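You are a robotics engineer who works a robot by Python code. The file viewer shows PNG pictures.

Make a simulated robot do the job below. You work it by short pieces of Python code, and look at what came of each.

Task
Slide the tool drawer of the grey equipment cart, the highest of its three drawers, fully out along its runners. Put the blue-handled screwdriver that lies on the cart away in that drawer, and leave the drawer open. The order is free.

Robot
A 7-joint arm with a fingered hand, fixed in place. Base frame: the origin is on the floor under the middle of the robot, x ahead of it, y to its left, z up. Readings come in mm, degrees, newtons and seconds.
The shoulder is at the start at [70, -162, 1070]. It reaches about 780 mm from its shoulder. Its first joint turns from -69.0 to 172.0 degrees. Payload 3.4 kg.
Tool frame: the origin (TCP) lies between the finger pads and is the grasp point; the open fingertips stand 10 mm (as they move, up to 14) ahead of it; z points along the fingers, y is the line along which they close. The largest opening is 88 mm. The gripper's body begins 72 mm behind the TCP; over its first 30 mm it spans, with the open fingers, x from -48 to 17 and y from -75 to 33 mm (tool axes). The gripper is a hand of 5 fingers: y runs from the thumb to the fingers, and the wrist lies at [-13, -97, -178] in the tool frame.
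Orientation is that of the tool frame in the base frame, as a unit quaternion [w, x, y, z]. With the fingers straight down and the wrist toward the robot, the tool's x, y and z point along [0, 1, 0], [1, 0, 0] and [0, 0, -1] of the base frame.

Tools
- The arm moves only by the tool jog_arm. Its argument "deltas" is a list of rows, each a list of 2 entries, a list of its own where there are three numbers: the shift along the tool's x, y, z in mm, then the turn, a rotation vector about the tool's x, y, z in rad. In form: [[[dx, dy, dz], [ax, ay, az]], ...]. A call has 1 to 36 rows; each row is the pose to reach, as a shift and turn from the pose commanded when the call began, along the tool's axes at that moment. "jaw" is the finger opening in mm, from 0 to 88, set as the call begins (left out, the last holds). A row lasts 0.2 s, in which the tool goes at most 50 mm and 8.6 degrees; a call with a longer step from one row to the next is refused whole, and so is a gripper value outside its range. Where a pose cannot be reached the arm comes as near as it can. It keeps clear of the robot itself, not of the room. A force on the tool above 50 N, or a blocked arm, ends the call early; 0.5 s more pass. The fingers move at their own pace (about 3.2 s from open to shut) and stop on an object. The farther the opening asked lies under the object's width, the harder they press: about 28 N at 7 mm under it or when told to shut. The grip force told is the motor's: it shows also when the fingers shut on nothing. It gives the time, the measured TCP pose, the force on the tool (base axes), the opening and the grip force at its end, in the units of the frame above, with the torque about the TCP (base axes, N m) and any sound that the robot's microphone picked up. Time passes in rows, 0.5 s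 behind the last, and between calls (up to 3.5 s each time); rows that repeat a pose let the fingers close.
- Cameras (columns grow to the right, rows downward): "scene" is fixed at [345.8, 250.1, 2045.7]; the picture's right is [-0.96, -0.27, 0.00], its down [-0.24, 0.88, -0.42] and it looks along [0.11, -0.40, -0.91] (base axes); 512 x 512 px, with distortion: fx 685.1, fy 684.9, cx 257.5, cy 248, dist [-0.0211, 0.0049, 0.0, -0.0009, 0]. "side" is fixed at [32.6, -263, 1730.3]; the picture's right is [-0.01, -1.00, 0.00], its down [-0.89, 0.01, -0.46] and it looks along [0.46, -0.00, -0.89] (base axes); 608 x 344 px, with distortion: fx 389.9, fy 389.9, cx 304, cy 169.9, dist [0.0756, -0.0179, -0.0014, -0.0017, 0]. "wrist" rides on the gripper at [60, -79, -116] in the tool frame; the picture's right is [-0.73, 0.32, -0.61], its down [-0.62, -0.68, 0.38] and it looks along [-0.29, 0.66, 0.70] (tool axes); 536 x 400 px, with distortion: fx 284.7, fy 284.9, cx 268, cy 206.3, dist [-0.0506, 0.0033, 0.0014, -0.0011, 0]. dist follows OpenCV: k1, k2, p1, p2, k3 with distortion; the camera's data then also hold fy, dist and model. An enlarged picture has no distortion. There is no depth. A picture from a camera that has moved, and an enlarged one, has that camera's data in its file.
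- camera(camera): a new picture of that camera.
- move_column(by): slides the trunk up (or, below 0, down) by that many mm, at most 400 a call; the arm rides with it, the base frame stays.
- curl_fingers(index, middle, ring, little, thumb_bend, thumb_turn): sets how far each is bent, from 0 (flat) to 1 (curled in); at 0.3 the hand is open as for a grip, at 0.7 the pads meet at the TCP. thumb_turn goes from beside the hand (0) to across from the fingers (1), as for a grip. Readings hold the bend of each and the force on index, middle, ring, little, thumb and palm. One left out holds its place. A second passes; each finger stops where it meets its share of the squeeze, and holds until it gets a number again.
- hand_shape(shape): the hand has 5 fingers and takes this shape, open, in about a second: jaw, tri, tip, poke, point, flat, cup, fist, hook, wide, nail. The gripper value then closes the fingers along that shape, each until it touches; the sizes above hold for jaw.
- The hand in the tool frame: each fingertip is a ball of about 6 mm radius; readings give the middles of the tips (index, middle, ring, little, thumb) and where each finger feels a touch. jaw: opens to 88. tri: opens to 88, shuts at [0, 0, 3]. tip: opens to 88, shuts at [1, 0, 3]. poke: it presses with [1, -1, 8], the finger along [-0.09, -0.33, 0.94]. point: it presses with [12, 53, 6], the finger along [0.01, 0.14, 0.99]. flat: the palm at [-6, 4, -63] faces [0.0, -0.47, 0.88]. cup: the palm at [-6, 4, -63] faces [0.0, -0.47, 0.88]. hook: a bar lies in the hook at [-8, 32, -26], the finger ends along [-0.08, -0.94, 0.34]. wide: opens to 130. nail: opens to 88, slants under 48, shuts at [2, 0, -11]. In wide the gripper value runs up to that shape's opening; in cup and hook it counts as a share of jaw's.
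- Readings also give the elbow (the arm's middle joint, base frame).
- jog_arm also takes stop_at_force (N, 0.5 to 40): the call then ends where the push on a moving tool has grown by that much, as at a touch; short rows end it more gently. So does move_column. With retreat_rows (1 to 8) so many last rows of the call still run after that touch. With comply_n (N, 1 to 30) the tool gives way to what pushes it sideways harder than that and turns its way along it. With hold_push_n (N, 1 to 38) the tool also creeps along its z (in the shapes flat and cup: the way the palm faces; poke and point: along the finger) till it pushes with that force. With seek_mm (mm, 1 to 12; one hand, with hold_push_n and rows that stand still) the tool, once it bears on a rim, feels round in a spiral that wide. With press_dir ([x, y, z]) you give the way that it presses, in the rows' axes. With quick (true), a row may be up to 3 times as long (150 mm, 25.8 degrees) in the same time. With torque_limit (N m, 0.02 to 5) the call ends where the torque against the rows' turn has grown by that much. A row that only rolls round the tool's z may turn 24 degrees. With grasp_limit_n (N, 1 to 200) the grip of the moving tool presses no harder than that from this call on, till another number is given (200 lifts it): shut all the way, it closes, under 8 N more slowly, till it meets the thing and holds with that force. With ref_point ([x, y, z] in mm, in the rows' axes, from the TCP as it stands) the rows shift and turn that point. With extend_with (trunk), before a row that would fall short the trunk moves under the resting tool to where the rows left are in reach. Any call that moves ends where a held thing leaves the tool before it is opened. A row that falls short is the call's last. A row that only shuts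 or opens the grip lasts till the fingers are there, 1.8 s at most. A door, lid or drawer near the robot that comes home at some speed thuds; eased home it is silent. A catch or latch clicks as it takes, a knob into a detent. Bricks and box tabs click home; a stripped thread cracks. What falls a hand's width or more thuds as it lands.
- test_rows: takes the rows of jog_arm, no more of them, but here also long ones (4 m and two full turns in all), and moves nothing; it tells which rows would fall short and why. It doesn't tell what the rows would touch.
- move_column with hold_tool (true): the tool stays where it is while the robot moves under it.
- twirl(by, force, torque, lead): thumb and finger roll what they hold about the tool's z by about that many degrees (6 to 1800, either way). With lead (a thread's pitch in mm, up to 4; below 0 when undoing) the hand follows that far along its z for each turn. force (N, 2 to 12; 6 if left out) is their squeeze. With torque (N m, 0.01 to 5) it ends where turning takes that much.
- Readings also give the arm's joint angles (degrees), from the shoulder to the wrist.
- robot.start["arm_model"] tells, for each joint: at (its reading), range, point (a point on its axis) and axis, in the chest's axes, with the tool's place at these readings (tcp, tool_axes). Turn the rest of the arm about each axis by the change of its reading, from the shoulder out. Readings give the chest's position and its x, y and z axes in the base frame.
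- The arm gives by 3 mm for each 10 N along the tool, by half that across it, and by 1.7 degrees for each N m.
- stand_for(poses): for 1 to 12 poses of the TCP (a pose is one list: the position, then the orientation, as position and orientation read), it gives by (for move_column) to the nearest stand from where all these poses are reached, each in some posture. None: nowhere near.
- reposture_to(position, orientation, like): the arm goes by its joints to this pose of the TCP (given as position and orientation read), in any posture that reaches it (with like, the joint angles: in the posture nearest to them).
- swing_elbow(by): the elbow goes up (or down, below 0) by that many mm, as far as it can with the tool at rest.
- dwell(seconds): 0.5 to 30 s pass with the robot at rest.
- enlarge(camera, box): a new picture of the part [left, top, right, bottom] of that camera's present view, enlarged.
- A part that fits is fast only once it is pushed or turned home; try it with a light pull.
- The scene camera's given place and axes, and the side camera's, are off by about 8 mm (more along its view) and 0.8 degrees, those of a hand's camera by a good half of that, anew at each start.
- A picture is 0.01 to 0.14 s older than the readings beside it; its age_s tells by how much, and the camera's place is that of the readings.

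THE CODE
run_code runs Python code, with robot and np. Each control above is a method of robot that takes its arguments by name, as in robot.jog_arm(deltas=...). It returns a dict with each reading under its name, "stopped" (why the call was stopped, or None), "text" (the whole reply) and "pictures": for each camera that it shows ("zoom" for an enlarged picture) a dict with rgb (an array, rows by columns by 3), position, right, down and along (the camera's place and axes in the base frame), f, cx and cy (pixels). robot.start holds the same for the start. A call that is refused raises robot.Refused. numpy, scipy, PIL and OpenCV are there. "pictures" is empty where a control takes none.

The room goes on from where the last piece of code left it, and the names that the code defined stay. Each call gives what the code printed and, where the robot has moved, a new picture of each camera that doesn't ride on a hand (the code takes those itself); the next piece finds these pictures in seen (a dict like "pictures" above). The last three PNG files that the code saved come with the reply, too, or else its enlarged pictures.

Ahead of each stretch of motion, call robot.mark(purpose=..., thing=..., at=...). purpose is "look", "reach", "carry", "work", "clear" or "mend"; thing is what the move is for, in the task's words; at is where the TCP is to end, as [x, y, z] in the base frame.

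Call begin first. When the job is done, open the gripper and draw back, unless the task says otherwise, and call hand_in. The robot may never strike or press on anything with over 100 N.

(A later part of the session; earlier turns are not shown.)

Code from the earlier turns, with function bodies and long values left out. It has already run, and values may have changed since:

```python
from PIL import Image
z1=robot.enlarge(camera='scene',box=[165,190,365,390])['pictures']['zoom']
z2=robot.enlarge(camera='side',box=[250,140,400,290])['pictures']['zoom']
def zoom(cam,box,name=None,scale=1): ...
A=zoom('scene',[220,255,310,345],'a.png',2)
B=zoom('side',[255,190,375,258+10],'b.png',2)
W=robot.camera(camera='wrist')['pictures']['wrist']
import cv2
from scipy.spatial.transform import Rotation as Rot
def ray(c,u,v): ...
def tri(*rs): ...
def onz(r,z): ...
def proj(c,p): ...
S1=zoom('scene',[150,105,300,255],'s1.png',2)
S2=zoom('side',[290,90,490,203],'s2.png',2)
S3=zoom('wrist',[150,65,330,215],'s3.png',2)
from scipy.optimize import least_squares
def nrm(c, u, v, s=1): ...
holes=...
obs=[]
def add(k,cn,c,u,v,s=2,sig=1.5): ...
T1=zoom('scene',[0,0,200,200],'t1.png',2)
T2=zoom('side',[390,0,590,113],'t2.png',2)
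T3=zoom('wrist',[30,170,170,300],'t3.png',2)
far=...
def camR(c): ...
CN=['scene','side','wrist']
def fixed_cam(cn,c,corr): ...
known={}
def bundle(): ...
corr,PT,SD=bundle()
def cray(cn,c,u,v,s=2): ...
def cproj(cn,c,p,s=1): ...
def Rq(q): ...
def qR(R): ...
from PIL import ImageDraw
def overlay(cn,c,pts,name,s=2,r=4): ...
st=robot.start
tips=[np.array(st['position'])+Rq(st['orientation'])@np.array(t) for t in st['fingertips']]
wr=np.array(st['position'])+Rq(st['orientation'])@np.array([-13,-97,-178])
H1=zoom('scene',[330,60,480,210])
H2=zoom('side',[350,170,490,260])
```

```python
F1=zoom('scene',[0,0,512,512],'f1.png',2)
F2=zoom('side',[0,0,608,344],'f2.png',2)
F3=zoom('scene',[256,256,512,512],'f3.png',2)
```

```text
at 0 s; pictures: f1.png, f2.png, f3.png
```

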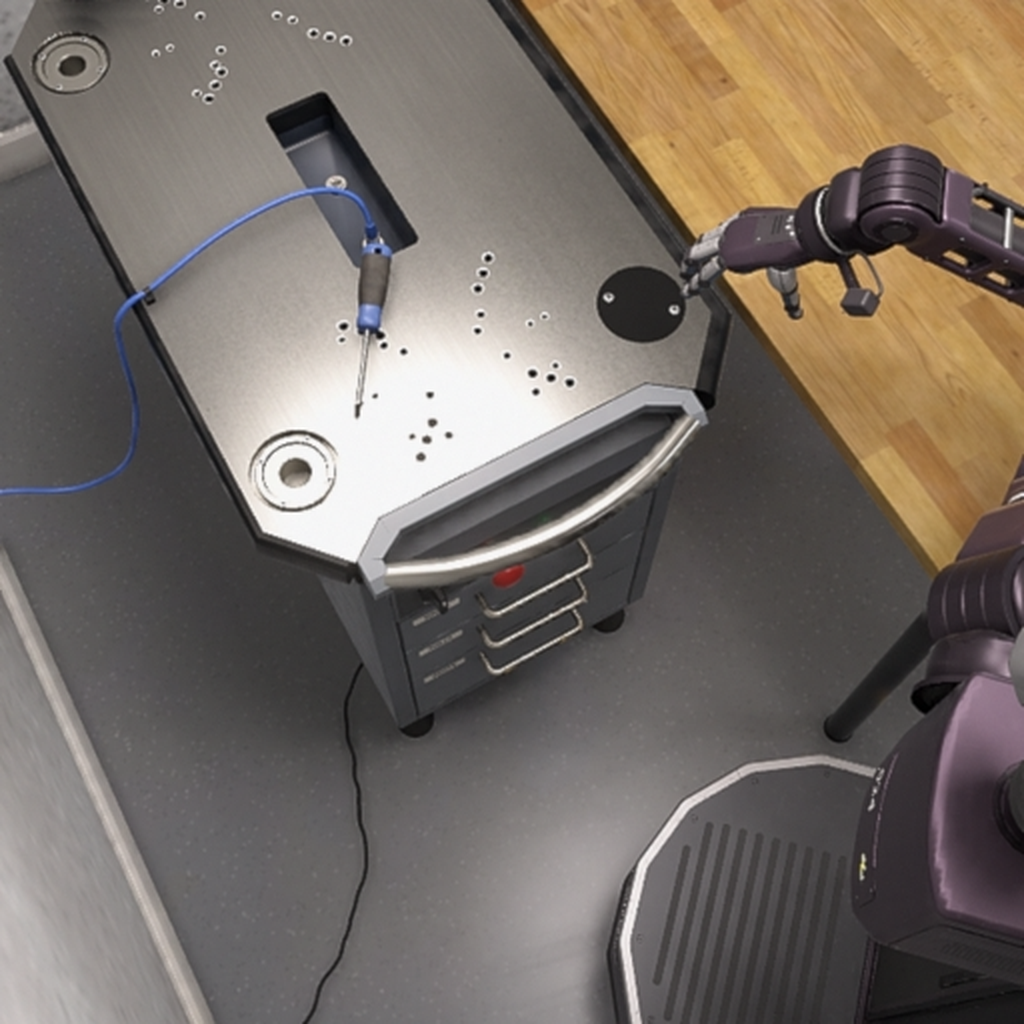

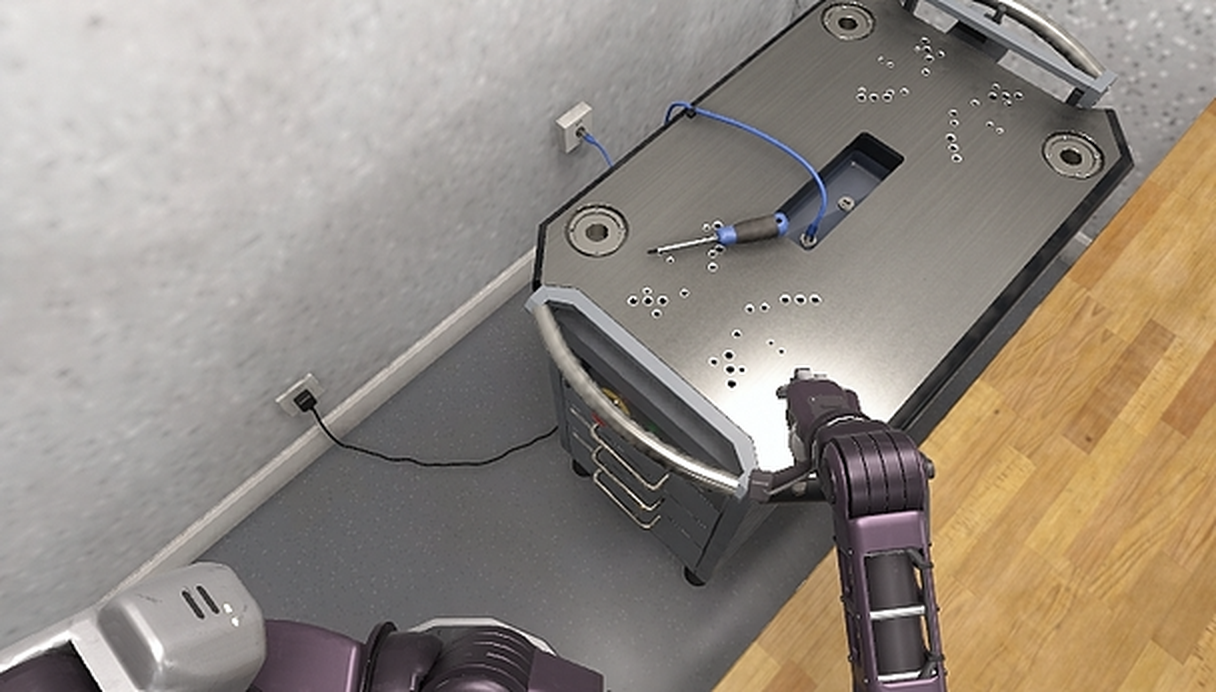

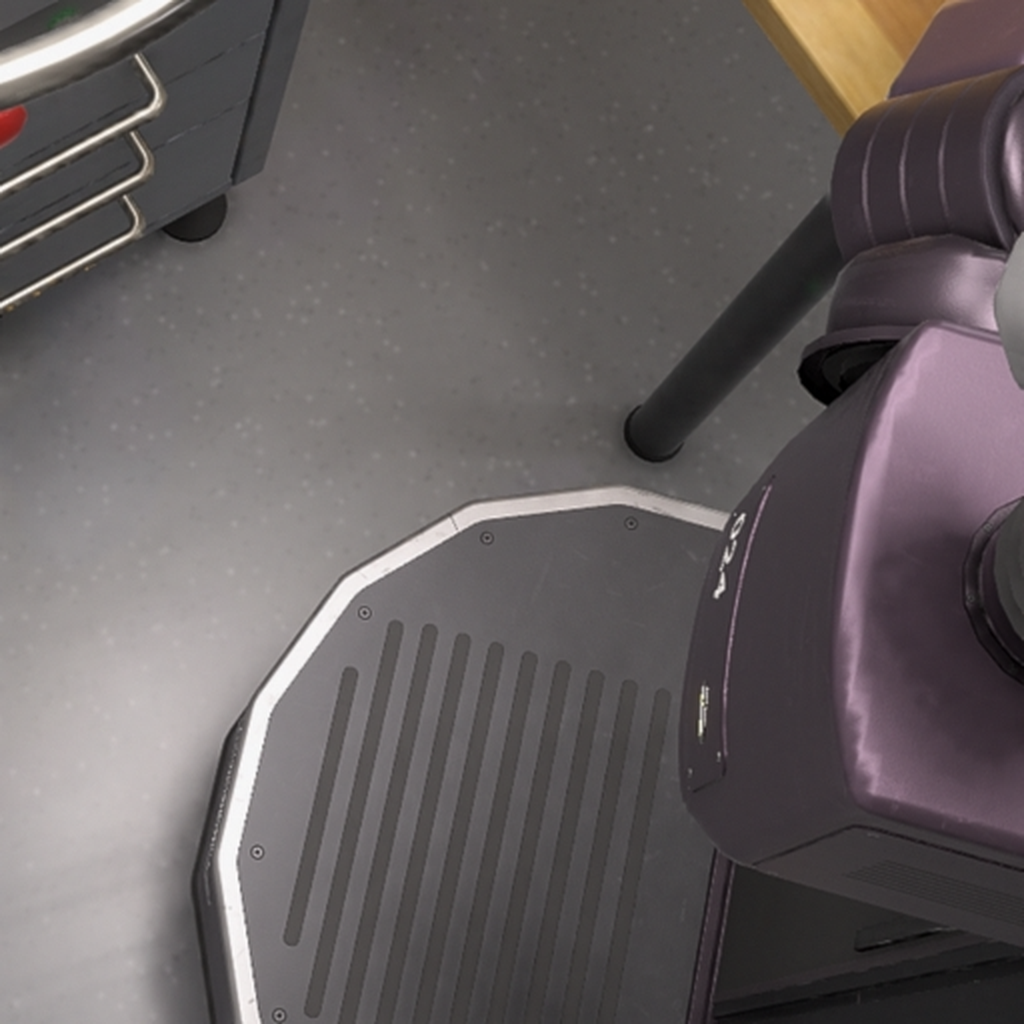

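```python
ZT=780.7
# cart yaw from long edges of the top
a=onz(cray('side',F2,543,228),ZT);b=onz(cray('side',F2,820,2),ZT);print(a,b,np.degrees(np.arctan2(*(b-a)[[1,0]])))
a=onz(cray('scene',F1,262,533),ZT);b=onz(cray('scene',F1,11,57),ZT);print(a,b,np.degrees(np.arctan2(*(b-a)[[1,0]])))
d=PT['h1']-PT['h17'];print(np.degrees(np.arctan2(d[1],d[0])))
d=PT['hf1']-PT['h6'];print(np.degrees(np.arctan2(d[1],d[0])))
yaw=np.radians(45.0)
U=np.array([np.cos(yaw),np.sin(yaw),0]);N=np.array([-np.sin(yaw),np.cos(yaw),0]);Z=np.array([0,0,1.])
def C(p): return np.array([p@U,p@N,p[2]])
def Bs(u,n,z): return u*U+n*N+z*Z
for k in PT:
    if k[0]!='h' or k in('h1','h17'): print(k,C(PT[k]))
def T(*a):
    p,e=tri(*[cray(*x) for x in a]);return p,C(p),e
print('pushbar R end',T(('scene',z1,468,55,1),('side',B,1080,460,2),('wrist',T3,710,685,2)))
print('pushbar L end',T(('scene',z1,72,250,1),('side',z2,180,30,1),('wrist',W,195,55,2)))
print('frame corner R',T(('scene',z1,406,4,1),('side',B,1153,248,2),('wrist',T3,1046,472,2)))
print('estop',T(('scene',A,393,385,2),('side',B,490,155,2)))
print('yellow',T(('wrist',W,198,322,2),('side',B,555,90,2)))
print('green',T(('wrist',T3,607,165,2),('side',B,710,195,2),('scene',A,585,62,2)))
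for z in (780,800,820,840):
    print(z,'bar mid',C(onz(cray('scene',z1,290,200,1),z)),C(onz(cray('side',z2,270,165,1),z)),C(onz(cray('wrist',W,143,280,2),z)))
print('table edge')
for z in (700,720,740,760,780,800,850):
    print(z,C(onz(cray('scene',F1,522,0),z)),C(onz(cray('scene',F1,940,570),z)),C(onz(cray('side',F2,1214,100),z)),C(onz(cray('side',F2,714,690),z)),C(onz(cray('wrist',W,385,798),z)))
print('leg',onz(cray('scene',F1,838,730),0))
print('sd tip',T(('scene',S1,193,710),('side',S2,213,220),('wrist',S3,380,70)))
print('sd root',T(('scene',S1,231,408),('side',S2,424,179),('wrist',S3,640,254)))
print('sd hole',T(('scene',S1,265,135),('side',S2,610,125),('wrist',S3,858,374)))
print('plug top',T(('scene',S1,238,46),('side',S2,714,138)))
```

```text
[ 716.11 -167.36  780.7 ] [1185.76 -628.87  780.7 ] -44.49933001414027
[ 721.08 -171.26  780.7 ] [1210.11 -659.46  780.7 ] -44.95145812864238
45.04464334848345
-44.88693914773809
c1L [ 188.86 -519.01  524.39]
c1R [  57.45 -518.9   522.48]
c2L [ 189.46 -518.98  405.09]
c2R [  57.83 -519.21  400.17]
c3L [ 188.86 -518.35  282.08]
c3R [  58.49 -518.8   279.66]
h1 [ 210.65 -627.9   780.65]
h17 [  33.31 -628.03  780.73]
r1R [  51.73 -550.05  525.58]
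r2L [ 192.21 -543.94  405.97]
r2R [  54.5  -552.94  395.14]
r3L [ 192.7  -540.9   288.87]
r3R [  54.44 -552.6   278.45]
pushbar R end (array([ 330.56, -416.78,  767.7 ]), array([ -60.97, -528.45,  767.7 ]), [0.8, 2.0, 1.2])
pushbar L end (array([ 589.45, -165.92,  771.18]), array([ 299.48, -534.13,  771.18]), [0.5, 0.7, 0.2])
frame corner R (array([ 390.  , -441.05,  782.43]), array([ -36.1 , -587.64,  782.43]), [1.1, 0.7, 0.7])
estop (array([ 486.23, -249.71,  619.23]), array([ 167.25, -520.39,  619.23]), [0.3, 0.3])
yellow (array([ 506.54, -272.2 ,  627.92]), array([ 165.7 , -550.65,  627.92]), [0.2, 0.2])
green (array([ 468.1 , -323.84,  624.8 ]), array([ 102.01, -559.99,  624.8 ]), [0.2, 1.1, 1.0])
780 bar mid [ 132.93 -484.23  780.  ] [  96.42 -483.42  780.  ] [  99.82 -489.82  780.  ]
800 bar mid [ 137.5  -477.69  800.  ] [  91.02 -477.65  800.  ] [  86.43 -486.65  800.  ]
820 bar mid [ 142.07 -471.15  820.  ] [  85.62 -471.88  820.  ] [  73.03 -483.48  820.  ]
840 bar mid [ 146.64 -464.61  840.  ] [  80.21 -466.12  840.  ] [  59.64 -480.31  840.  ]
table edge
700 [ -217.24 -1171.61   700.  ] [-220.52 -278.96  700.  ] [ -192.4  -1651.06   700.  ] [-195.05 -346.07  700.  ] [-206.91 -597.66  700.  ]
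720 [ -207.75 -1155.28   720.  ] [-210.98 -275.85  720.  ] [ -191.74 -1622.91   720.  ] [-194.33 -343.44  720.  ] [-201.66 -589.57  720.  ]
740 [ -198.27 -1138.94   740.  ] [-201.45 -272.74  740.  ] [ -191.07 -1594.75   740.  ] [-193.61 -340.81  740.  ] [-196.42 -581.47  740.  ]
760 [ -188.78 -1122.61   760.  ] [-191.92 -269.63  760.  ] [ -190.4 -1566.6   760. ] [-192.89 -338.18  760.  ] [-191.17 -573.38  760.  ]
780 [ -179.3  -1106.27   780.  ] [-182.38 -266.52  780.  ] [ -189.73 -1538.44   780.  ] [-192.17 -335.55  780.  ] [-185.93 -565.29  780.  ]
800 [ -169.81 -1089.94   800.  ] [-172.85 -263.41  800.  ] [ -189.06 -1510.29   800.  ] [-191.45 -332.92  800.  ] [-180.69 -557.19  800.  ]
850 [ -146.1 -1049.1   850. ] [-149.01 -255.63  850.  ] [ -187.39 -1439.9    850.  ] [-189.64 -326.35  850.  ] [-167.57 -536.96  850.  ]
leg [  -6.38 -364.12    0.  ]
sd tip (array([ 668.84, -316.94,  785.99]), array([ 248.83, -697.06,  785.99]), [0.3, 0.6, 0.3])
sd root (array([ 688.12, -416.58,  792.37]), array([ 192.01, -781.14,  792.37]), [0.3, 0.6, 0.4])
sd hole (array([ 703.33, -502.2 ,  811.98]), array([ 142.22, -852.44,  811.98]), [0.0, 0.1, 0.1])
plug top (array([ 739.62, -569.09,  751.58]), array([ 120.59, -925.4 ,  751.58]), [0.5, 0.5])
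at 0 s; pictures: none, as the robot has not moved
```

```python
from scipy.spatial.transform import Slerp
cur={'p':np.array(st['position'],float),'R':Rq(st['orientation'])}
def rows_of(poses,ref=None):
    ref=ref or cur
    return [[(ref['R'].T@(np.array(p)-ref['p'])).tolist(),Rot.from_matrix(ref['R'].T@R).as_rotvec().tolist()] for p,R in poses]
def Rpull(t,yawd=0):
    R0=np.array([U,-N,-Z]).T
    return Rot.from_rotvec([0,0,np.radians(yawd)]).as_matrix()@R0@Rot.from_rotvec([-np.radians(t),0,0]).as_matrix()
print(C(Rpull(30)[:,2]))
for t in (0,15,25,35,45):
    R=Rpull(t)
    poses=[(Bs(60,-370,900),Rpull(t/2)),(Bs(118,-380,700),R),(Bs(118,-440,560),R),(Bs(118,-515,523),R)]+[(Bs(118,-515+d,523),R) for d in range(50,451,50)]
    r=robot.test_rows(deltas=rows_of(poses));print(t,r['text'],'\n')
```

```text
[-0.   -0.5  -0.87]
0 would fall short: row 1, 2, 3, 4, 5, 6, 7, 8, 9, 10, 11, 12, 13 (row 1: joint 1, 6 at its end (1 is at the shoulder); short by 168.0 mm and 32.0 degrees; no clear posture reaches the last pose from here; it does with the tool turned by [21.0, 21.0, 0.0] degrees about the base axes; with extend_with the robot looks for a place from which the rows are in reach)
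fingertips at the last pose, as now bent (base frame): [[168.0, 6.0, 521.0], [159.0, -4.0, 520.0], [149.0, -14.0, 523.0], [138.0, -22.0, 539.0], [95.0, 73.0, 522.0]] 

15 would fall short: row 1, 2, 3, 4, 5, 6, 7, 8, 9, 10, 11, 12, 13 (row 1: joint 1, 4, 6 at its end (1 is at the shoulder); short by 154.0 mm and 30.0 degrees; no clear posture reaches the last pose from here; with extend_with the robot looks for a place from which the rows are in reach)
fingertips at the last pose, as now bent (base frame): [[167.0, 7.0, 534.0], [158.0, -3.0, 533.0], [148.0, -13.0, 536.0], [134.0, -18.0, 551.0], [96.0, 72.0, 509.0]] 

25 would fall short: row 1, 2, 3, 4, 5, 6, 7, 8, 9, 10, 11, 12, 13 (row 1: joint 1, 4, 6 at its end (1 is at the shoulder); short by 156.0 mm and 30.0 degrees; no clear posture reaches the last pose from here; with extend_with the robot looks for a place from which the rows are in reach)
fingertips at the last pose, as now bent (base frame): [[165.0, 9.0, 542.0], [156.0, -2.0, 541.0], [146.0, -11.0, 544.0], [130.0, -14.0, 558.0], [98.0, 69.0, 501.0]] 

35 would fall short: row 1, 2, 3, 4, 5, 6, 7, 8, 9, 10, 11, 12, 13 (row 1: joint 4, 6 at its end (1 is at the shoulder); short by 160.0 mm and 32.0 degrees; no clear posture reaches the last pose from here; with extend_with the robot looks for a place from which the rows are in reach)
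fingertips at the last pose, as now bent (base frame): [[163.0, 12.0, 549.0], [154.0, 1.0, 549.0], [142.0, -8.0, 552.0], [126.0, -9.0, 564.0], [101.0, 66.0, 493.0]] 

45 would fall short: row 1, 2, 3, 4, 5, 6, 7, 8, 9, 10, 11, 12, 13 (row 1: joint 4, 6 at its end (1 is at the shoulder); short by 164.0 mm and 34.0 degrees; no clear posture reaches the last pose from here; with extend_with the robot looks for a place from which the rows are in reach)
fingertips at the last pose, as now bent (base frame): [[159.0, 16.0, 556.0], [150.0, 5.0, 556.0], [139.0, -4.0, 558.0], [120.0, -4.0, 568.0], [105.0, 62.0, 487.0]]
at 0 s; pictures: scene, side
```

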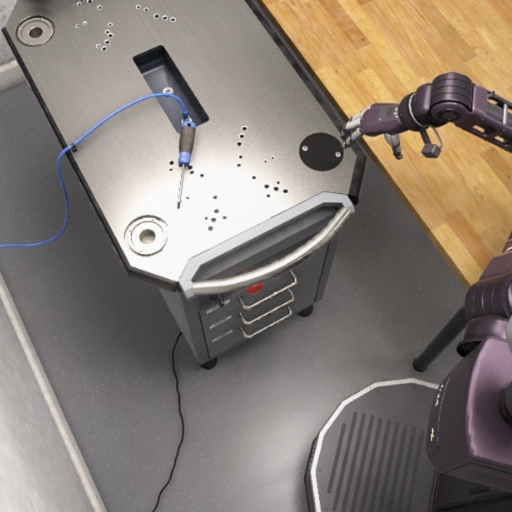

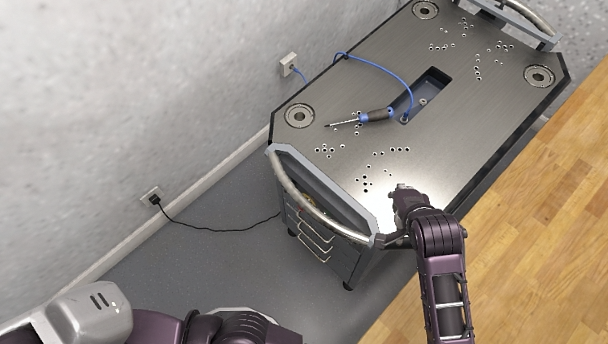

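```python
am=st['arm_model'];q0=np.array(am['at']);QL=np.array(am['range']);JP=np.array(am['point']);JA=np.array(am['axis']);JA/=np.linalg.norm(JA,axis=1)[:,None]
TCP0=np.array(am['tcp']);TR0=np.array(am['tool_axes']).T
print(TR0)
CH=np.array(st['chest position']);CA=np.array(st['chest axes']).T
def rod(a,t):
    K=np.array([[0,-a[2],a[1]],[a[2],0,-a[0]],[-a[1],a[0],0]]);return np.eye(3)+np.sin(t)*K+(1-np.cos(t))*K@K
def fk(q,dz=0):
    R=CA.copy();t=CH+np.array([0,0,dz]);pts=[];axs=[]
    for i in range(7):
        pts.append(R@JP[i]+t);axs.append(R@JA[i])
        Ri=rod(JA[i],np.radians(q[i]-q0[i]));t=t+R@(JP[i]-Ri@JP[i]);R=R@Ri
    return R@TCP0+t,R@TR0,np.array(pts),np.array(axs)
def ik(p,R,q,dz=0,it=60,center=0.0):
    q=np.array(q,float)
    for k in range(it):
        pp,RR,pts,axs=fk(q,dz)
        e=np.r_[p-pp,200*Rot.from_matrix(R@RR.T).as_rotvec()]
        if np.linalg.norm(e)<0.1 and (center==0 or k>10):break
        J=np.r_[np.cross(axs,pp-pts).T,200*axs.T]
        w=np.ones(7)
        for _ in range(3):
            Jw=J*w;dq=w*(Jw.T@np.linalg.solve(Jw@Jw.T+100*np.eye(6),e))
            bad=((q<=QL[:,0]+1e-6)&(dq<0))|((q>=QL[:,1]-1e-6)&(dq>0))
            if not bad.any():break
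            w[bad]=0
        dq=np.degrees(dq);m=np.abs(dq).max()
        if m>20:dq*=20/m
        q=np.clip(q+dq,QL[:,0],QL[:,1])
    pp,RR,pts,axs=fk(q,dz)
    return q,np.linalg.norm(np.r_[p-pp,200*Rot.from_matrix(R@RR.T).as_rotvec()]),pts
print(fk(q0)[0],fk(q0)[2])
rng=np.random.default_rng(0)
def allik(p,R,dz=0,n=30):
    out=[]
    for i in range(n):
        q,e,pts=ik(p,R,rng.uniform(QL[:,0],QL[:,1])*0.8,dz)
        if e<1: out.append((q,pts))
    return sorted(out,key=lambda a:a[0][2])
np.set_printoptions(precision=1,suppress=True,linewidth=170)
for d in (0,200,300):
    print('pull',d)
    for q,pts in allik(Bs(118,-515+d,523),Rpull(25),0,16): print(q,'elbow',pts[3],C(pts[3]),'wrist',C(pts[5]))
```

```text
[[-0.    1.   -0.  ]
 [ 1.    0.   -0.01]
 [-0.01 -0.   -1.  ]]
[ 318.52 -443.83  970.73] [[  70.14  -95.67 1070.6 ]
 [  70.16 -162.17 1070.63]
 [  38.9  -247.84 1053.6 ]
 [ -10.6  -458.5  1026.26]
 [  65.79 -476.97 1066.34]
 [ 221.75 -456.11 1148.66]
 [ 254.87 -456.19 1104.67]]
pull 0
[ 21.9  32.9 -73.6  71.5 -26.5 -75.7 124.9] elbow [ 180.1 -306.9  819.1] [ -89.6 -344.4  819.1] wrist [ 105.3 -352.   643.3]
[  5.5  22.8 -37.6  71.4 -46.3 -63.3 107.2] elbow [ 120.5 -266.   782.5] [-102.9 -273.3  782.5] wrist [ 105.4 -352.   643.3]
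[  0.6  14.6 -21.2  71.5 124.1  54.7 -80.9] elbow [  99.8 -230.2  769.3] [ -92.2 -233.4  769.3] wrist [ 105.3 -352.1  643.3]
[ -1.   -6.1  12.5  71.4 -76.3 -32.2  84.8] elbow [  92.6 -135.2  762.3] [ -30.1 -161.1  762.3] wrist [ 105.4 -352.1  643.3]
[  55.3  -20.3  140.9   71.4 -115.5   45.7   26.6] elbow [300.8 -71.6 883.8] [ 162.1 -263.3  883.8] wrist [ 105.4 -352.   643.3]
[  57.1  -18.1  145.9   71.5 -118.3   48.6   24.6] elbow [308.  -81.3 888.4] [ 160.3 -275.3  888.4] wrist [ 105.3 -352.1  643.3]
[  57.2  -17.9  146.3   71.4   61.5  -48.9 -155.6] elbow [308.6 -82.3 888.8] [ 160.  -276.4  888.8] wrist [ 105.3 -352.   643.3]
pull 200
[-13.   10.7 -44.2  84.9 -65.2 -80.6 109.8] elbow [  21.  -199.9  766.5] [-126.5 -156.2  766.5] wrist [ 105.4 -152.   643.2]
[-13.9   9.7 -42.3  84.9 -66.6 -79.2 109.1] elbow [  16.5 -195.2  766.8] [-126.4 -149.7  766.8] wrist [ 105.4 -152.   643.3]
[-18.1   4.4 -33.3  84.9 -73.3 -71.9 106.3] elbow [  -3.2 -170.2  769.2] [-122.6 -118.1  769.2] wrist [ 105.4 -152.   643.3]
[-20.    1.2 -28.6  84.9 -77.  -67.7 105.2] elbow [ -11.9 -155.3  771.4] [-118.2 -101.4  771.4] wrist [ 105.4 -152.   643.3]
[-25.5 -17.3  -4.6  84.9  81.8  45.1 -76. ] elbow [-31.  -68.1 792.8] [-70.1 -26.2 792.8] wrist [ 105.4 -152.1  643.3]
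[-25.6 -18.   -3.7  84.9 -99.1 -44.3 104.2] elbow [-30.8 -64.8 793.8] [-67.6 -24.  793.8] wrist [ 105.4 -152.   643.3]
[ -25.7  -19.9   -1.4   84.9 -101.6  -42.2  104.8] elbow [-29.9 -56.6 796.5] [-61.2 -18.9 796.5] wrist [ 105.4 -152.   643.3]
[-25.7 -21.8   1.   84.9  75.7  40.  -74.5] elbow [-28.6 -48.  799.5] [-54.1 -13.7 799.5] wrist [ 105.4 -152.   643.3]
[ -25.6  -22.4    1.8   84.9 -105.2  -39.3  105.8] elbow [-28.  -45.2 800.5] [-51.8 -12.2 800.5] wrist [ 105.4 -152.   643.3]
[ -25.6  -23.     2.6   84.9 -106.1  -38.7  106.1] elbow [-27.5 -42.7 801.4] [-49.6 -10.8 801.4] wrist [ 105.4 -152.   643.2]
pull 300
[-23.2  -1.3 -42.8  80.3  98.5  81.  -66.2] elbow [ -32.1 -135.6  778.8] [-118.6  -73.2  778.8] wrist [105.4 -52.1 643.3]
[-23.2  -1.3 -42.8  80.3  98.5  81.  -66.2] elbow [ -32.1 -135.6  778.8] [-118.6  -73.2  778.8] wrist [105.4 -52.1 643.3]
[-23.2  -1.3 -42.8  80.3 -81.5 -81.  113.8] elbow [ -32.2 -135.6  778.8] [-118.6  -73.2  778.8] wrist [105.3 -52.  643.3]
[-23.2  -1.3 -42.8  80.3 -81.5 -81.  113.8] elbow [ -32.1 -135.6  778.8] [-118.6  -73.2  778.8] wrist [105.3 -52.  643.3]
[-23.2  -1.3 -42.8  80.3 -81.5 -81.  113.8] elbow [ -32.2 -135.6  778.9] [-118.6  -73.1  778.9] wrist [105.3 -52.  643.3]
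[ -33.5  -19.6  -15.8   80.3 -108.3  -56.7  116. ] elbow [-66.4 -51.3 815. ] [-83.2  10.7 815. ] wrist [105.4 -52.  643.2]
[-34.4 -23.  -11.4  80.3  66.4  52.8 -62.2] elbow [-66.3 -36.4 821.9] [-72.6  21.2 821.9] wrist [105.4 -52.1 643.3]
[-34.4 -23.  -11.3  80.3  66.4  52.8 -62.2] elbow [-66.4 -36.3 822. ] [-72.6  21.3 822. ] wrist [105.4 -52.1 643.3]
[ -34.4  -23.   -11.3   80.3 -113.6  -52.9  117.8] elbow [-66.3 -36.4 821.9] [-72.6  21.2 821.9] wrist [105.4 -52.  643.2]
at 0 s; pictures: none, as the robot has not moved
```

```python
import time
def Rp(t,yawd=0,lean=0):
    return Rot.from_rotvec([0,0,np.radians(yawd)]).as_matrix()@Rpull(t)@Rot.from_rotvec([0,np.radians(lean),0]).as_matrix()
def pose(p,R): return [float(x) for x in p]+qR(R)
t0=time.time()
r=robot.stand_for(poses=[pose(Bs(118,-515,523),Rp(10))]);print(r['text'],r.keys(),time.time()-t0)
for t,y,l in [(0,0,0),(15,0,0),(0,0,20),(0,20,0),(15,20,0),(15,0,20),(-15,0,0)]:
    out=[]
    for d in (0,150,200,250,300,350):
        r=robot.stand_for(poses=[pose(Bs(118,-515+d,523),Rp(t,y,l))]);out.append(r.get('by'))
    print(t,y,l,out,C(Rp(t,y,l)@[-13,-97,-178]),round(time.time()-t0))
```

```text
by: -100.0 dict_keys(['stopped', 'text', 'by', 'pictures']) 0.11446237564086914
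0 0 0 [-100.0, 0.0, 0.0, 0.0, 100.0, 100.0] [-13.  97. 178.] 1
15 0 0 [-100.0, 0.0, 0.0, 0.0, 100.0, None] [-13.  139.8 146.8] 1
0 0 20 [-100.0, 0.0, 0.0, 0.0, 0.0, None] [-73.1  97.  162.8] 2
0 20 0 [-100.0, 0.0, 0.0, 0.0, 0.0, 100.0] [-45.4  86.7 178. ] 3
15 20 0 [-100.0, 0.0, 0.0, 0.0, -100.0, None] [-60.  126.9 146.8] 4
15 0 20 [-100.0, 0.0, 0.0, 0.0, 100.0, None] [-73.1 135.8 132.2] 4
-15 0 0 [-100.0, 0.0, 0.0, 0.0, 100.0, 100.0] [-13.   47.6 197. ] 5
at 0 s; pictures: scene, side
```

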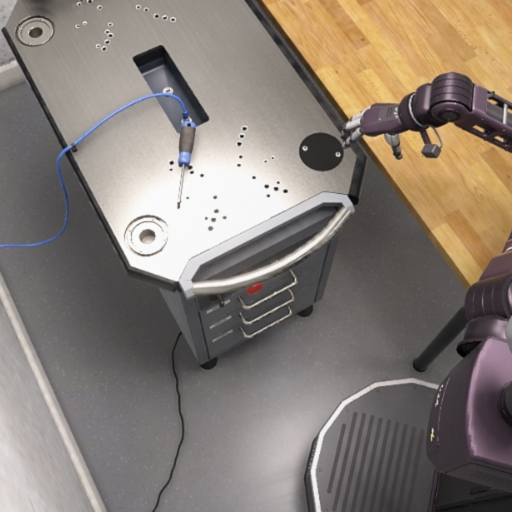

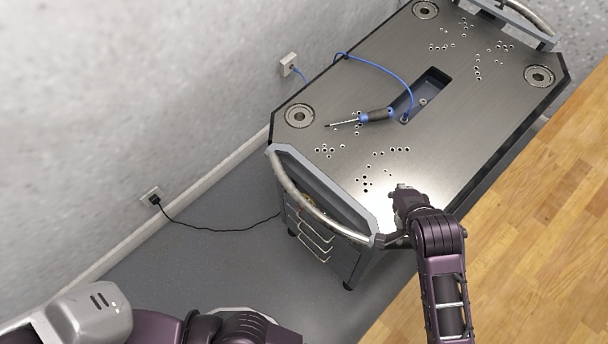

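```python
for t,y,l in [(20,0,0),(25,0,0),(30,0,0),(40,0,0),(25,10,0),(25,0,10),(25,10,10),(25,20,0),(25,0,20)]:
    out=[]
    for d in (0,30,75,150,200,250,275,300,325):
        r=robot.stand_for(poses=[pose(Bs(118,-515+d,523),Rp(t,y,l))]);out.append(r.get('by'))
    print(t,y,l,out,C(Rp(t,y,l)@[-13,-97,-178]))
qa,e,pts=ik(Bs(118,-450,580),Rp(25),[0,25,-30,90,-46,-63,107]);print(qa,e)
for s in np.linspace(0,1,11):
    q=q0+(qa-q0)*s;p,R,pts,_=fk(q);print(round(s,1),q,'tcp',C(p),'el',C(pts[3]),'wr',C(pts[5]),'z',C(R[:,2])*10,'y',C(R[:,1])*10)
```

```text
20 0 0 [-100.0, -100.0, -100.0, 0.0, 0.0, 0.0, None, None, None] [-13.  152.  134.1]
25 0 0 [-100.0, -100.0, -100.0, 0.0, 0.0, None, None, None, None] [-13.  163.1 120.3]
30 0 0 [-100.0, -100.0, -100.0, -100.0, -100.0, None, None, None, None] [-13.  173.  105.7]
40 0 0 [-100.0, -100.0, -100.0, -100.0, 0.0, None, None, None, None] [-13.  188.7  74. ]
25 10 0 [-100.0, -100.0, -100.0, 0.0, 0.0, -100.0, None, None, None] [-41.1 158.4 120.3]
25 0 10 [-100.0, -100.0, -100.0, 0.0, 0.0, None, None, None, None] [-43.7 161.  115.8]
25 10 10 [-100.0, -100.0, 0.0, 0.0, 0.0, 0.0, 0.0, None, None] [-71.  151.  115.8]
25 20 0 [-100.0, -100.0, 0.0, 0.0, 0.0, 0.0, 0.0, None, None] [-68.  148.9 120.3]
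25 0 20 [-100.0, -100.0, -100.0, 0.0, 0.0, 0.0, None, None, None] [-73.1 156.7 106.6]
[ -5.2  22.5 -34.5  95.9 -48.1 -75.9  95.4] 0.0013907490252264994
0.0 [-61.5  67.4  89.2 119.3  88.5 -80.9   6.7] tcp [ -88.6 -539.1  970.7] el [-331.7 -316.7 1026.3] wr [-165.7 -479.3 1148.7] z [ -0.  -0. -10.] y [ 7.1 -7.1 -0. ]
0.1 [-55.8  62.9  76.8 116.9  74.9 -80.4  15.5] tcp [-128.9 -561.6  913.4] el [-333.7 -302.7 1000.2] wr [-180.5 -492.6 1097.2] z [ -0.3   0.5 -10. ] y [ 4.8 -8.7 -0.6]
0.2 [-50.2  58.4  64.5 114.6  61.2 -79.9  24.4] tcp [-163.  -570.4  851.1] el [-331.1 -289.7  971.8] wr [-188.1 -499.3 1039.5] z [-0.6  1.1 -9.9] y [ 2.5 -9.6 -1.2]
0.3 [-44.6  54.   52.1 112.3  47.5 -79.4  33.3] tcp [-185.7 -567.7  787.2] el [-323.5 -278.   941.8] wr [-185.5 -498.5  978. ] z [-1.   1.5 -9.8] y [ 0.4 -9.9 -1.5]
0.4 [-39.   49.5  39.7 109.9  33.9 -78.9  42.1] tcp [-193.7 -557.   725.5] el [-310.5 -267.7  911.4] wr [-171.  -490.2  915.8] z [-1.4  1.7 -9.8] y [-1.1 -9.8 -1.5]
0.5 [-33.3  45.   27.3 107.6  20.2 -78.4  51. ] tcp [-184.7 -542.   669.7] el [-292.4 -258.9  881.8] wr [-143.8 -474.   856.5] z [-1.8  1.6 -9.7] y [-2.2 -9.7 -1.2]
0.6 [-27.7  40.5  15.  105.2   6.5 -77.9  59.9] tcp [-157.7 -526.   622.9] el [-269.3 -251.7  853.9] wr [-104.9 -450.3  803.6] z [-2.2  1.2 -9.7] y [-2.6 -9.6 -0.6]
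0.7 [-22.1  36.    2.6 102.9  -7.1 -77.4  68.7] tcp [-112.5 -510.7  588.1] el [-241.7 -245.9  828.9] wr [ -56.6 -419.1  760.3] z [-2.5  0.3 -9.7] y [-2.4 -9.7  0.3]
0.8 [-16.4  31.5  -9.8 100.5 -20.8 -76.9  77.6] tcp [ -49.6 -495.4  567.6] el [-210.4 -241.3  807.5] wr [  -2.4 -380.9  728.4] z [-2.3 -1.  -9.7] y [-1.8 -9.7  1.4]
0.9 [-10.8  27.  -22.1  98.2 -34.5 -76.4  86.5] tcp [  28.7 -477.   564.3] el [-176.2 -237.9  790.4] wr [  53.1 -336.5  708.6] z [-1.6 -2.6 -9.5] y [-0.9 -9.6  2.8]
1.0 [ -5.2  22.5 -34.5  95.9 -48.1 -75.9  95.4] tcp [ 118. -450.  580.] el [-140.1 -235.3  778. ] wr [ 105.4 -287.   700.2] z [ 0.  -4.2 -9.1] y [ 0.  -9.1  4.2]
at 0 s; pictures: scene, side
```

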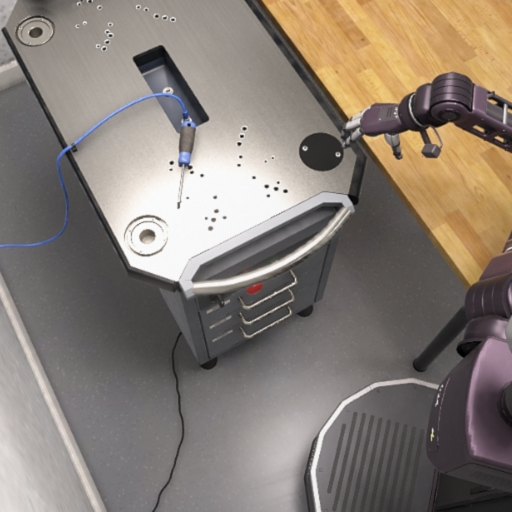

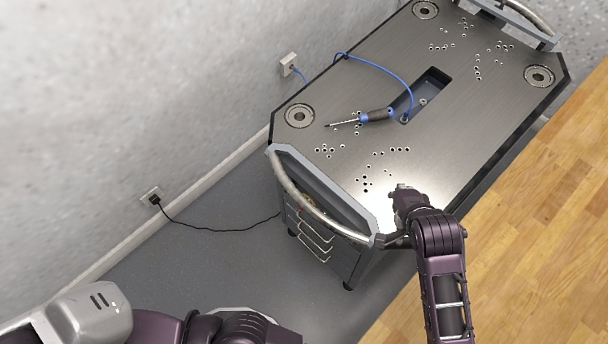

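```python
G1=zoom('scene',[335,85,420,170],'g1.png',2)
G2=zoom('wrist',[255,115,415,235],'g2.png',2)
G3=zoom('scene',[195,270,280,355],'g3.png',2)
```

```text
at 0 s; pictures: g1.png, g2.png, g3.png
```

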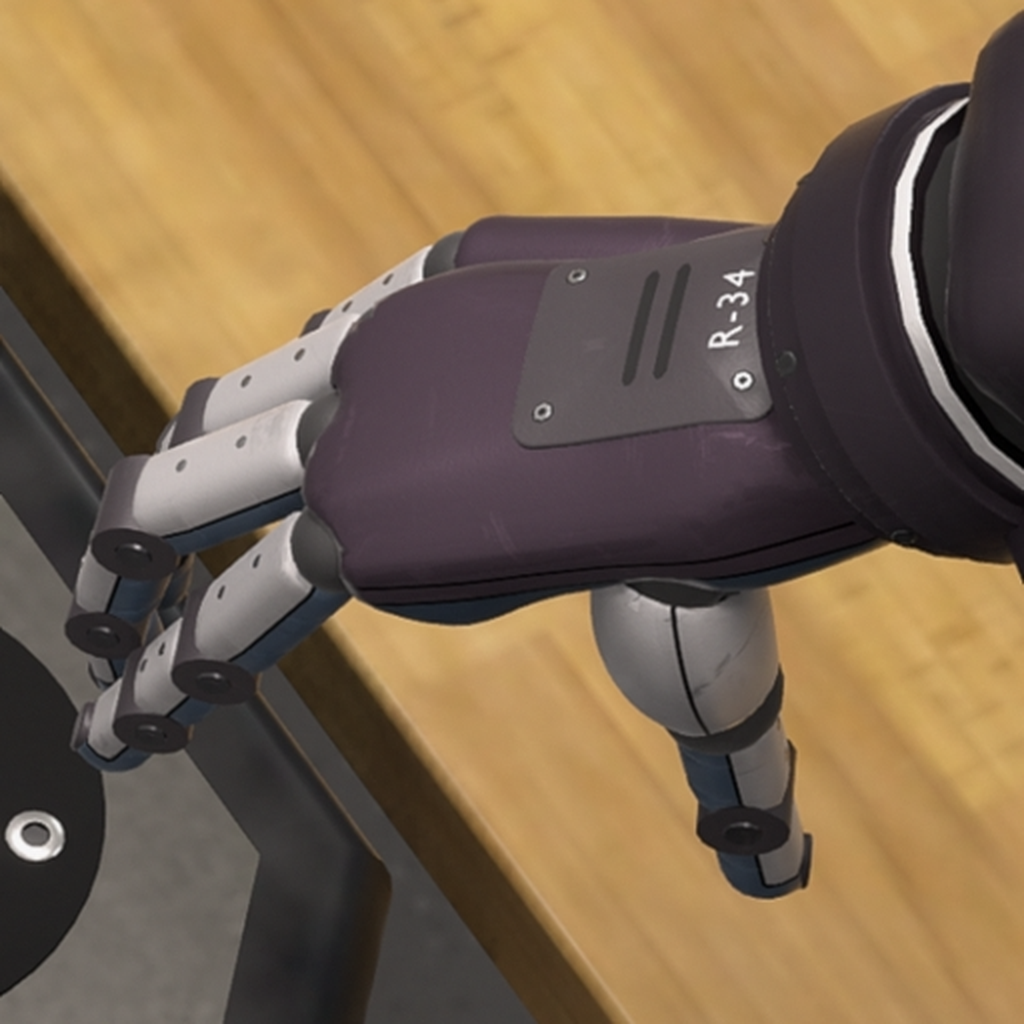

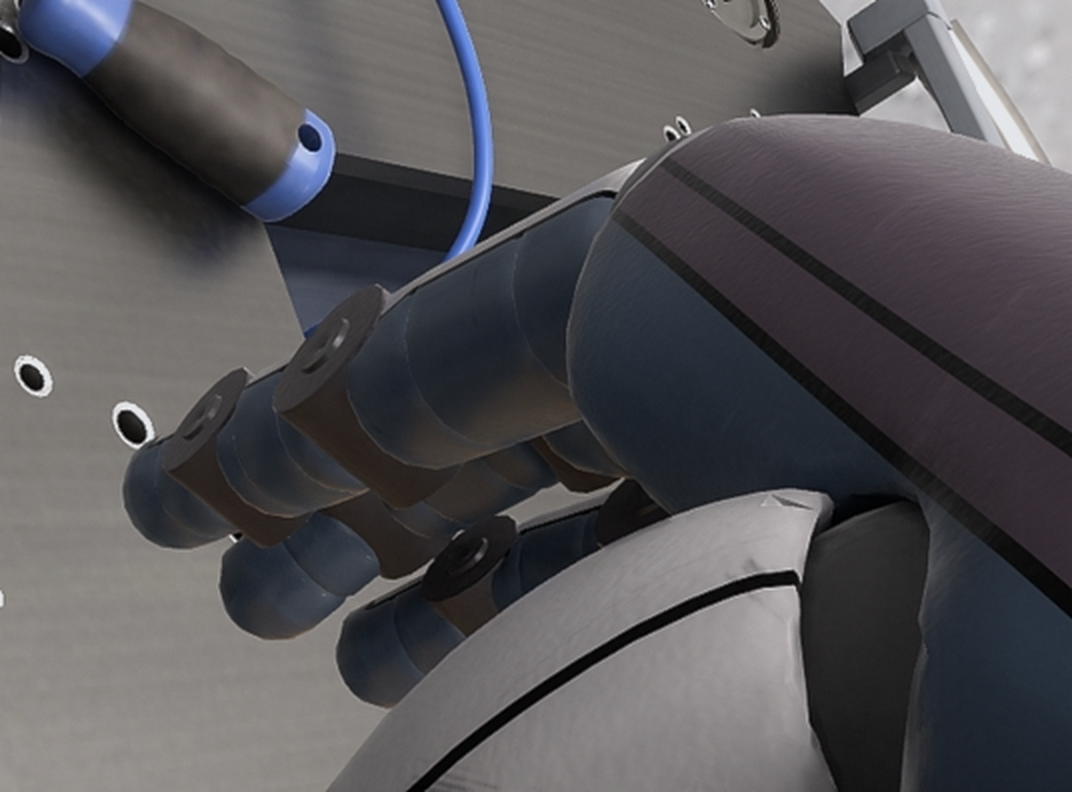

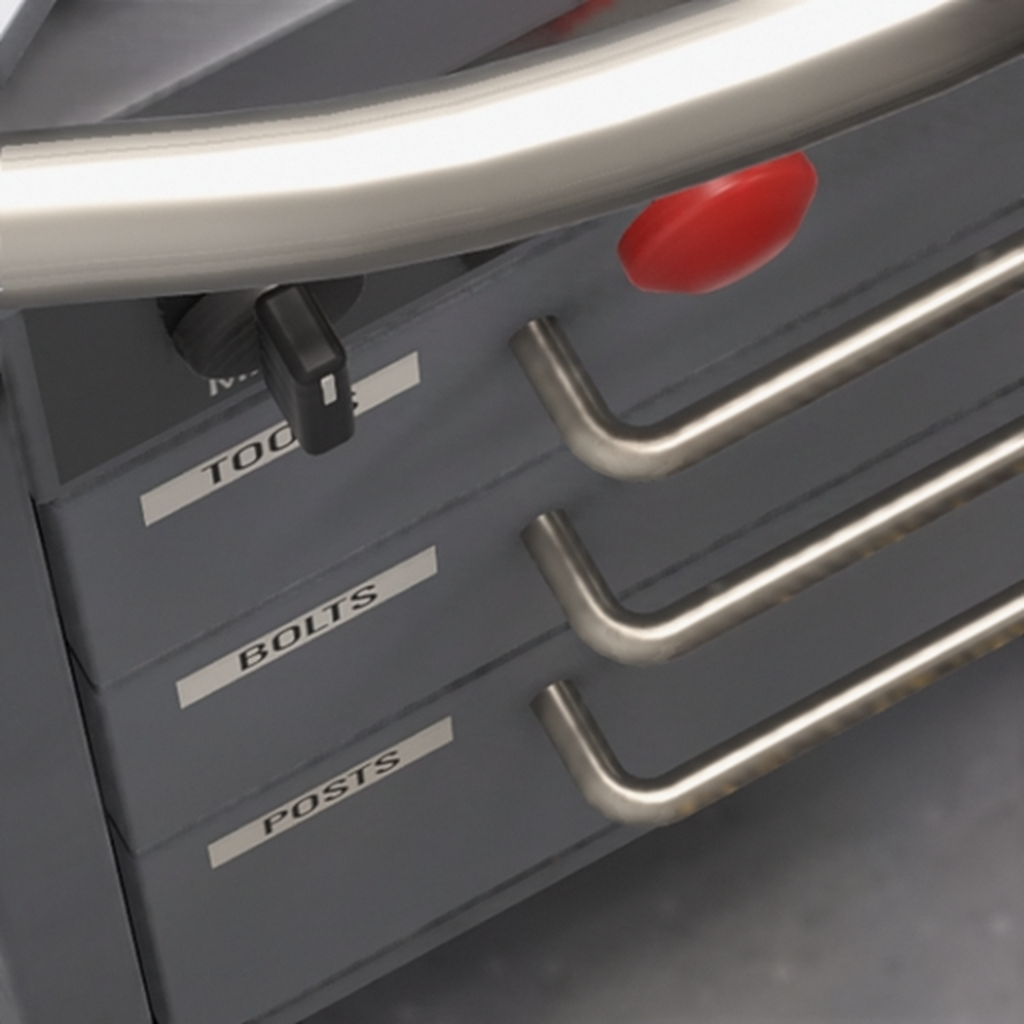

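```python
def TT(p): return cur['R'].T@(p-cur['p'])
def onplane(r,nv,c):
    o,d=r;return o+d*(c-o@nv)/(d@nv)
for n,a,b in [('pip',(215,683),(328,345)),('dip',(152,733),(205,420)),('tip',(110,740),(178,490))]:
    p,_,e=T(('scene',G1,*a),('wrist',G2,*b));print(n,TT(p),e)
ex=cur['R'][:,0]
for n,a,x in [('i mcp',(325,550),6),('m pip',(135,555),-1.5),('m dip',(102,635),-3),('m mcp',(330,440),-9),('th ip',(742,832),8),('th tip',(765,865),0.5),('th mp',(730,715),1),('th base',(675,590),1)]:
    print(n,TT(onplane(cray('scene',G1,*a),ex,cur['p']@ex+x)))
print('bar',[C(onz(cray('scene',A,*a),523)) for a in [(400,562),(780,366),(220,481),(803,170)]],[C(onz(cray('side',B,*a),523)) for a in [(490,268),(670,436),(781,410)]])
print('bar edges',[C(onz(cray('scene',A,*a),523)) for a in [(560,455),(580,495)]])
for nf in (-550,):
    print('face',[C(onplane(cray('scene',G3,*a),N,nf)) for a in [(62,506),(100,690),(135,853)]],[C(onplane(cray('side',B,*a),N,nf)) for a in [(1010,570),(968,660)]])
print('switch',T(('scene',G3,328,390),('side',B,345,10)))
print(robot.test_rows(deltas=[[[0,0,-10],[0,0,0]]]))
```

```text
pip [ 15.   37.3 -36.4] [0.3, 0.3]
dip [ 13.   44.7 -16.2] [0.3, 0.3]
tip [ 6.6 50.8 -2.2] [0.0, 0.0]
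i mcp [  6.   26.5 -63.9]
m pip [ -1.5  53.6 -40.2]
m dip [ -3.   55.8 -15. ]
m mcp [ -9.   29.8 -69.4]
th ip [  8.  -44.3 -20. ]
th tip [  0.5 -50.1  -1. ]
th mp [  1.  -37.4 -38.9]
th base [  1.  -23.8 -66.9]
bar [array([ 167.7, -515.9,  523. ]), array([  77.5, -514.7,  523. ]), array([ 191.6, -549.5,  523. ]), array([  51.1, -550.2,  523. ])] [array([ 164.4, -516.2,  523. ]), array([  73.9, -516.4,  523. ]), array([  52.2, -551.3,  523. ])]
bar edges [array([ 127.3, -520. ,  523. ]), array([ 128.1, -510.4,  523. ])]
face [array([ 292.1, -550. ,  561.2]), array([ 293. , -550. ,  442.7]), array([ 293.5, -550. ,  322.5])] [array([ -49. , -550. ,  573.3]), array([ -48.3, -550. ,  450.4])]
switch (array([ 545.2, -200.2,  614. ]), array([ 243.9, -527.1,  614. ]), [1.8, 1.8])
{'stopped': None, 'text': 'every row is in reach\nfingertips at the last pose, as now bent (base frame): [[367.0, -440.0, 977.0], [368.0, -454.0, 976.0], [368.0, -468.0, 979.0], [366.0, -481.0, 995.0], [268.0, -445.0, 978.0]]', 'every row is in reach': '', 'fingertips at the last pose, as now bent (base frame)': [[367.0, -440.0, 977.0], [368.0, -454.0, 976.0], [368.0, -468.0, 979.0], [366.0, -481.0, 995.0], [268.0, -445.0, 978.0]], 'pictures': {}}
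at 0 s; pictures: scene, side
```

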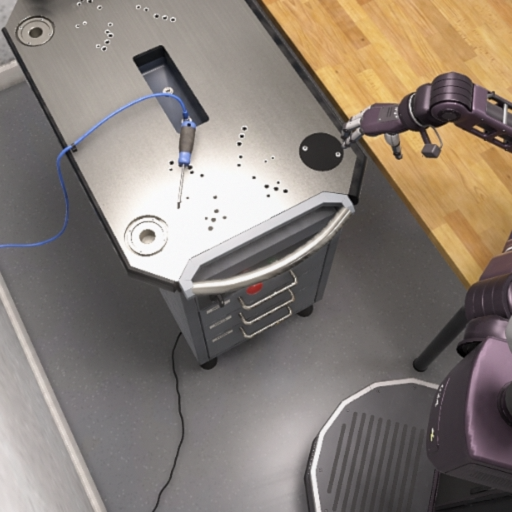

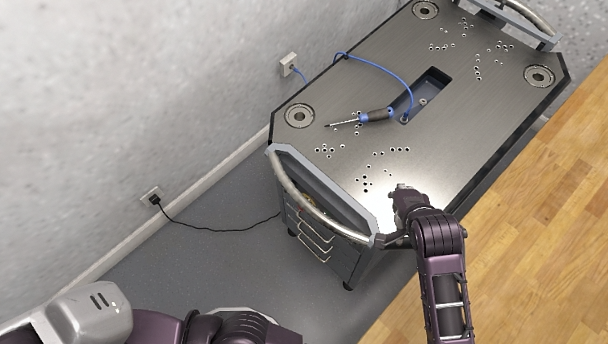

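```python
CM=np.array([U,N,Z])
def sdbox(P,lo,hi):
    lo=np.array(lo,float);hi=np.array(hi,float);q=np.abs(P-(lo+hi)/2)-(hi-lo)/2
    return np.linalg.norm(np.maximum(q,0),axis=1)+np.minimum(q.max(1),0)
uu=np.linspace(-70,310,40);PB=np.c_[uu,-487-45*((uu-120)/180)**2,np.full(40,770.)]
drawer_d=0
def clear_pts(P):
    P=P@CM.T
    D={'table':sdbox(P,[-1000,-1800,720],[-192,-180,760]),
       'top':sdbox(P,[-140,-1500,740],[385,-590,783]),
       'frame':sdbox(P,[-85,-600,750],[325,-520,785]),
       'body':sdbox(P,[-80,-1400,0],[325,-550,760]),
       'bar':np.linalg.norm(P[:,None]-PB[None],axis=2).min(1)-15,
       'estop':sdbox(P,[147,-555,600],[187,-517,642]),
       'switch':sdbox(P,[232,-555,595],[256,-517,645]),
       'green':sdbox(P,[88,-555,595],[116,-542,640])}
    if drawer_d: D['drawer']=sdbox(P,[-49,-560,447],[292,-550+drawer_d,567])
    return D
HS=np.array([[5,49,2,8],[-10,50,3,8],[-36,48,-16,8],[0,-50,1,8],[-9,53,-40,9],[6,26,-64,12],[-12,30,-69,12],[-36,22,-66,12],[0,-30,-55,16],[-14,0,-88,30],[-14,-35,-105,34],[-13,-64,-134,40],[62,-87,-124,24],[-13,-97,-178,52]],float)
def body(q,dz):
    p,R,pts,_=fk(q,dz)
    P=[p+R@h[:3] for h in HS]+[pts[5]+(pts[3]-pts[5])*s for s in (.25,.5,.75,1)]+[pts[3]+(pts[1]-pts[3])*s for s in (.25,.5)]
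    return np.array(P),np.r_[HS[:,3],42,42,45,55,50,50],p,R,pts
def clearance(q,dz):
    P,r,p,R,pts=body(q,dz);return {k:(round(float((v-r).min())),int((v-r).argmin())) for k,v in clear_pts(P).items()}
def optpath(qs,pg,Rg,qg,dz,n=10,marg=35,via=None):
    X=np.array([qs+(qg-qs)*s for s in np.linspace(0,1,n+1)[1:]]) if via is None else via
    def feat(q):
        P,r,p,R,pts=body(q,dz)
        cl=np.concatenate([np.minimum(v-r-marg,0) for v in clear_pts(P).values()])
        ch=np.minimum(sdbox(P,[-120,-105,800+dz],[120,100,1200+dz])[:-1]-r[:-1]-10,0)
        lim=np.maximum(QL[:,0]+6-q,0)+np.maximum(q-QL[:,1]+6,0)
        return np.r_[p,R.ravel()*100,q*1.5],np.r_[cl*4,ch*2,lim*15]
    f0=feat(qs)[0];fg=np.r_[pg,Rg.ravel()*100]
    def res(x):
        F=[feat(q) for q in x.reshape(-1,7)];Ft=np.array([f0]+[f[0] for f in F])
        return np.r_[np.diff(Ft,axis=0).ravel(),np.concatenate([f[1] for f in F]),(Ft[-1,:12]-fg)*30]
    def jac(x):
        Q=x.reshape(-1,7);a,b=[len(v) for v in feat(Q[0])];J=np.zeros((n*(a+b)+12,7*n))
        for i,q in enumerate(Q):
            f=feat(q)
            for j in range(7):
                g=feat(q+np.eye(7)[j]*1e-3);da=(g[0]-f[0])/1e-3;db=(g[1]-f[1])/1e-3
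                J[i*a:(i+1)*a,7*i+j]=da
                if i<n-1:J[(i+1)*a:(i+2)*a,7*i+j]=-da
                else:J[-12:,7*i+j]=da[:12]*30
                J[n*a+i*b:n*a+(i+1)*b,7*i+j]=db
        return J
    s=least_squares(res,X.ravel(),jac,max_nfev=120)
    return np.r_[[qs],s.x.reshape(-1,7)],s.cost
def showq(Q,dz):
    for q in Q:
        p,R,pts,_=fk(q,dz);c=clearance(q,dz);k=min(c,key=lambda k:c[k][0])
        print(q.round(),'tcp',C(p).round(),'el',C(pts[3]).round(),'z',C(R[:,2])*10,'y',C(R[:,1])*10,k,c[k],'tab',c['table'][0])
Rg=Rp(22,0,12);pg=Bs(122,-465,580)
res_={}
for dz in (80,):
    qg,e,_=ik(pg,Rg,qa,dz);print(qg,e)
    t0=time.time()
    via=np.array([q0+(qg-q0)*s+np.sin(np.pi*s)*np.array([5,-15,0,20,0,0,0]) for s in np.linspace(0,1,11)[1:]])
    Q,c=optpath(q0,pg,Rg,qg,dz,via=via);print(dz,c,time.time()-t0);showq(Q,dz);res_[dz]=Q
```

```text
[ -2.4  22.  -35.8  73.7 -54.4 -53.5 120.1] 0.02553350281858593
80 32304.31242864491 2.9380288124084473
[-61.  67.  89. 119.  89. -81.   7.] tcp [ -89. -539. 1051.] el [-332. -317. 1106.] z [ -0.  -0. -10.] y [ 7.1 -7.1 -0. ] frame (255, 1) tab 290
[-59.  61.  77. 128.  79. -73.  15.] tcp [ -74. -518.  995.] el [-340. -289. 1078.] z [  0.5  -0.  -10. ] y [ 6.5 -7.6  0.3] frame (200, 1) tab 240
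[-57.  54.  64. 135.  67. -65.  24.] tcp [ -60. -496.  940.] el [-343. -261. 1052.] z [ 1.  -0.  -9.9] y [ 5.8 -8.1  0.6] frame (147, 1) tab 196
[-56.  48.  50. 138.  52. -57.  31.] tcp [ -47. -472.  887.] el [-342. -232. 1028.] z [ 1.7 -0.1 -9.9] y [ 5.1 -8.5  0.9] frame (94, 1) tab 162
[-55.  41.  36. 138.  36. -49.  39.] tcp [ -34. -445.  836.] el [-336. -200. 1004.] z [ 2.3 -0.2 -9.7] y [ 4.4 -8.9  1.2] bar (46, 1) tab 144
[-54.  33.  22. 138.  15. -43.  48.] tcp [ -22. -410.  793.] el [-324. -158.  980.] z [ 2.7 -0.6 -9.6] y [ 3.7 -9.2  1.6] bar (32, 1) tab 136
[-46.  28.   9. 131.  -4. -41.  59.] tcp [   1. -401.  740.] el [-295. -143.  943.] z [ 2.8 -1.  -9.5] y [ 2.8 -9.4  1.8] bar (34, 4) tab 110
[-38.  23.  -1. 120. -21. -40.  70.] tcp [  29. -405.  691.] el [-257. -141.  908.] z [ 2.8 -1.6 -9.5] y [ 1.9 -9.6  2.2] bar (34, 4) tab 76
[-28.  19.  -7. 107. -37. -39.  82.] tcp [  60. -425.  653.] el [-214. -154.  879.] z [ 2.7 -2.4 -9.3] y [ 1.2 -9.5  2.8] bar (47, 6) tab 56
[-18.  15. -11.  92. -51. -40.  96.] tcp [  91. -445.  615.] el [-166. -168.  857.] z [ 2.4 -3.1 -9.2] y [ 0.5 -9.4  3.3] green (40, 1) tab 46
[ -8.  10. -14.  74. -66. -40. 110.] tcp [ 122. -464.  580.] el [-110. -185.  844.] z [ 2.1 -3.7 -9.1] y [-0.  -9.3  3.7] estop (14, 0) tab 62
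at 0 s; pictures: none, as the robot has not moved
```

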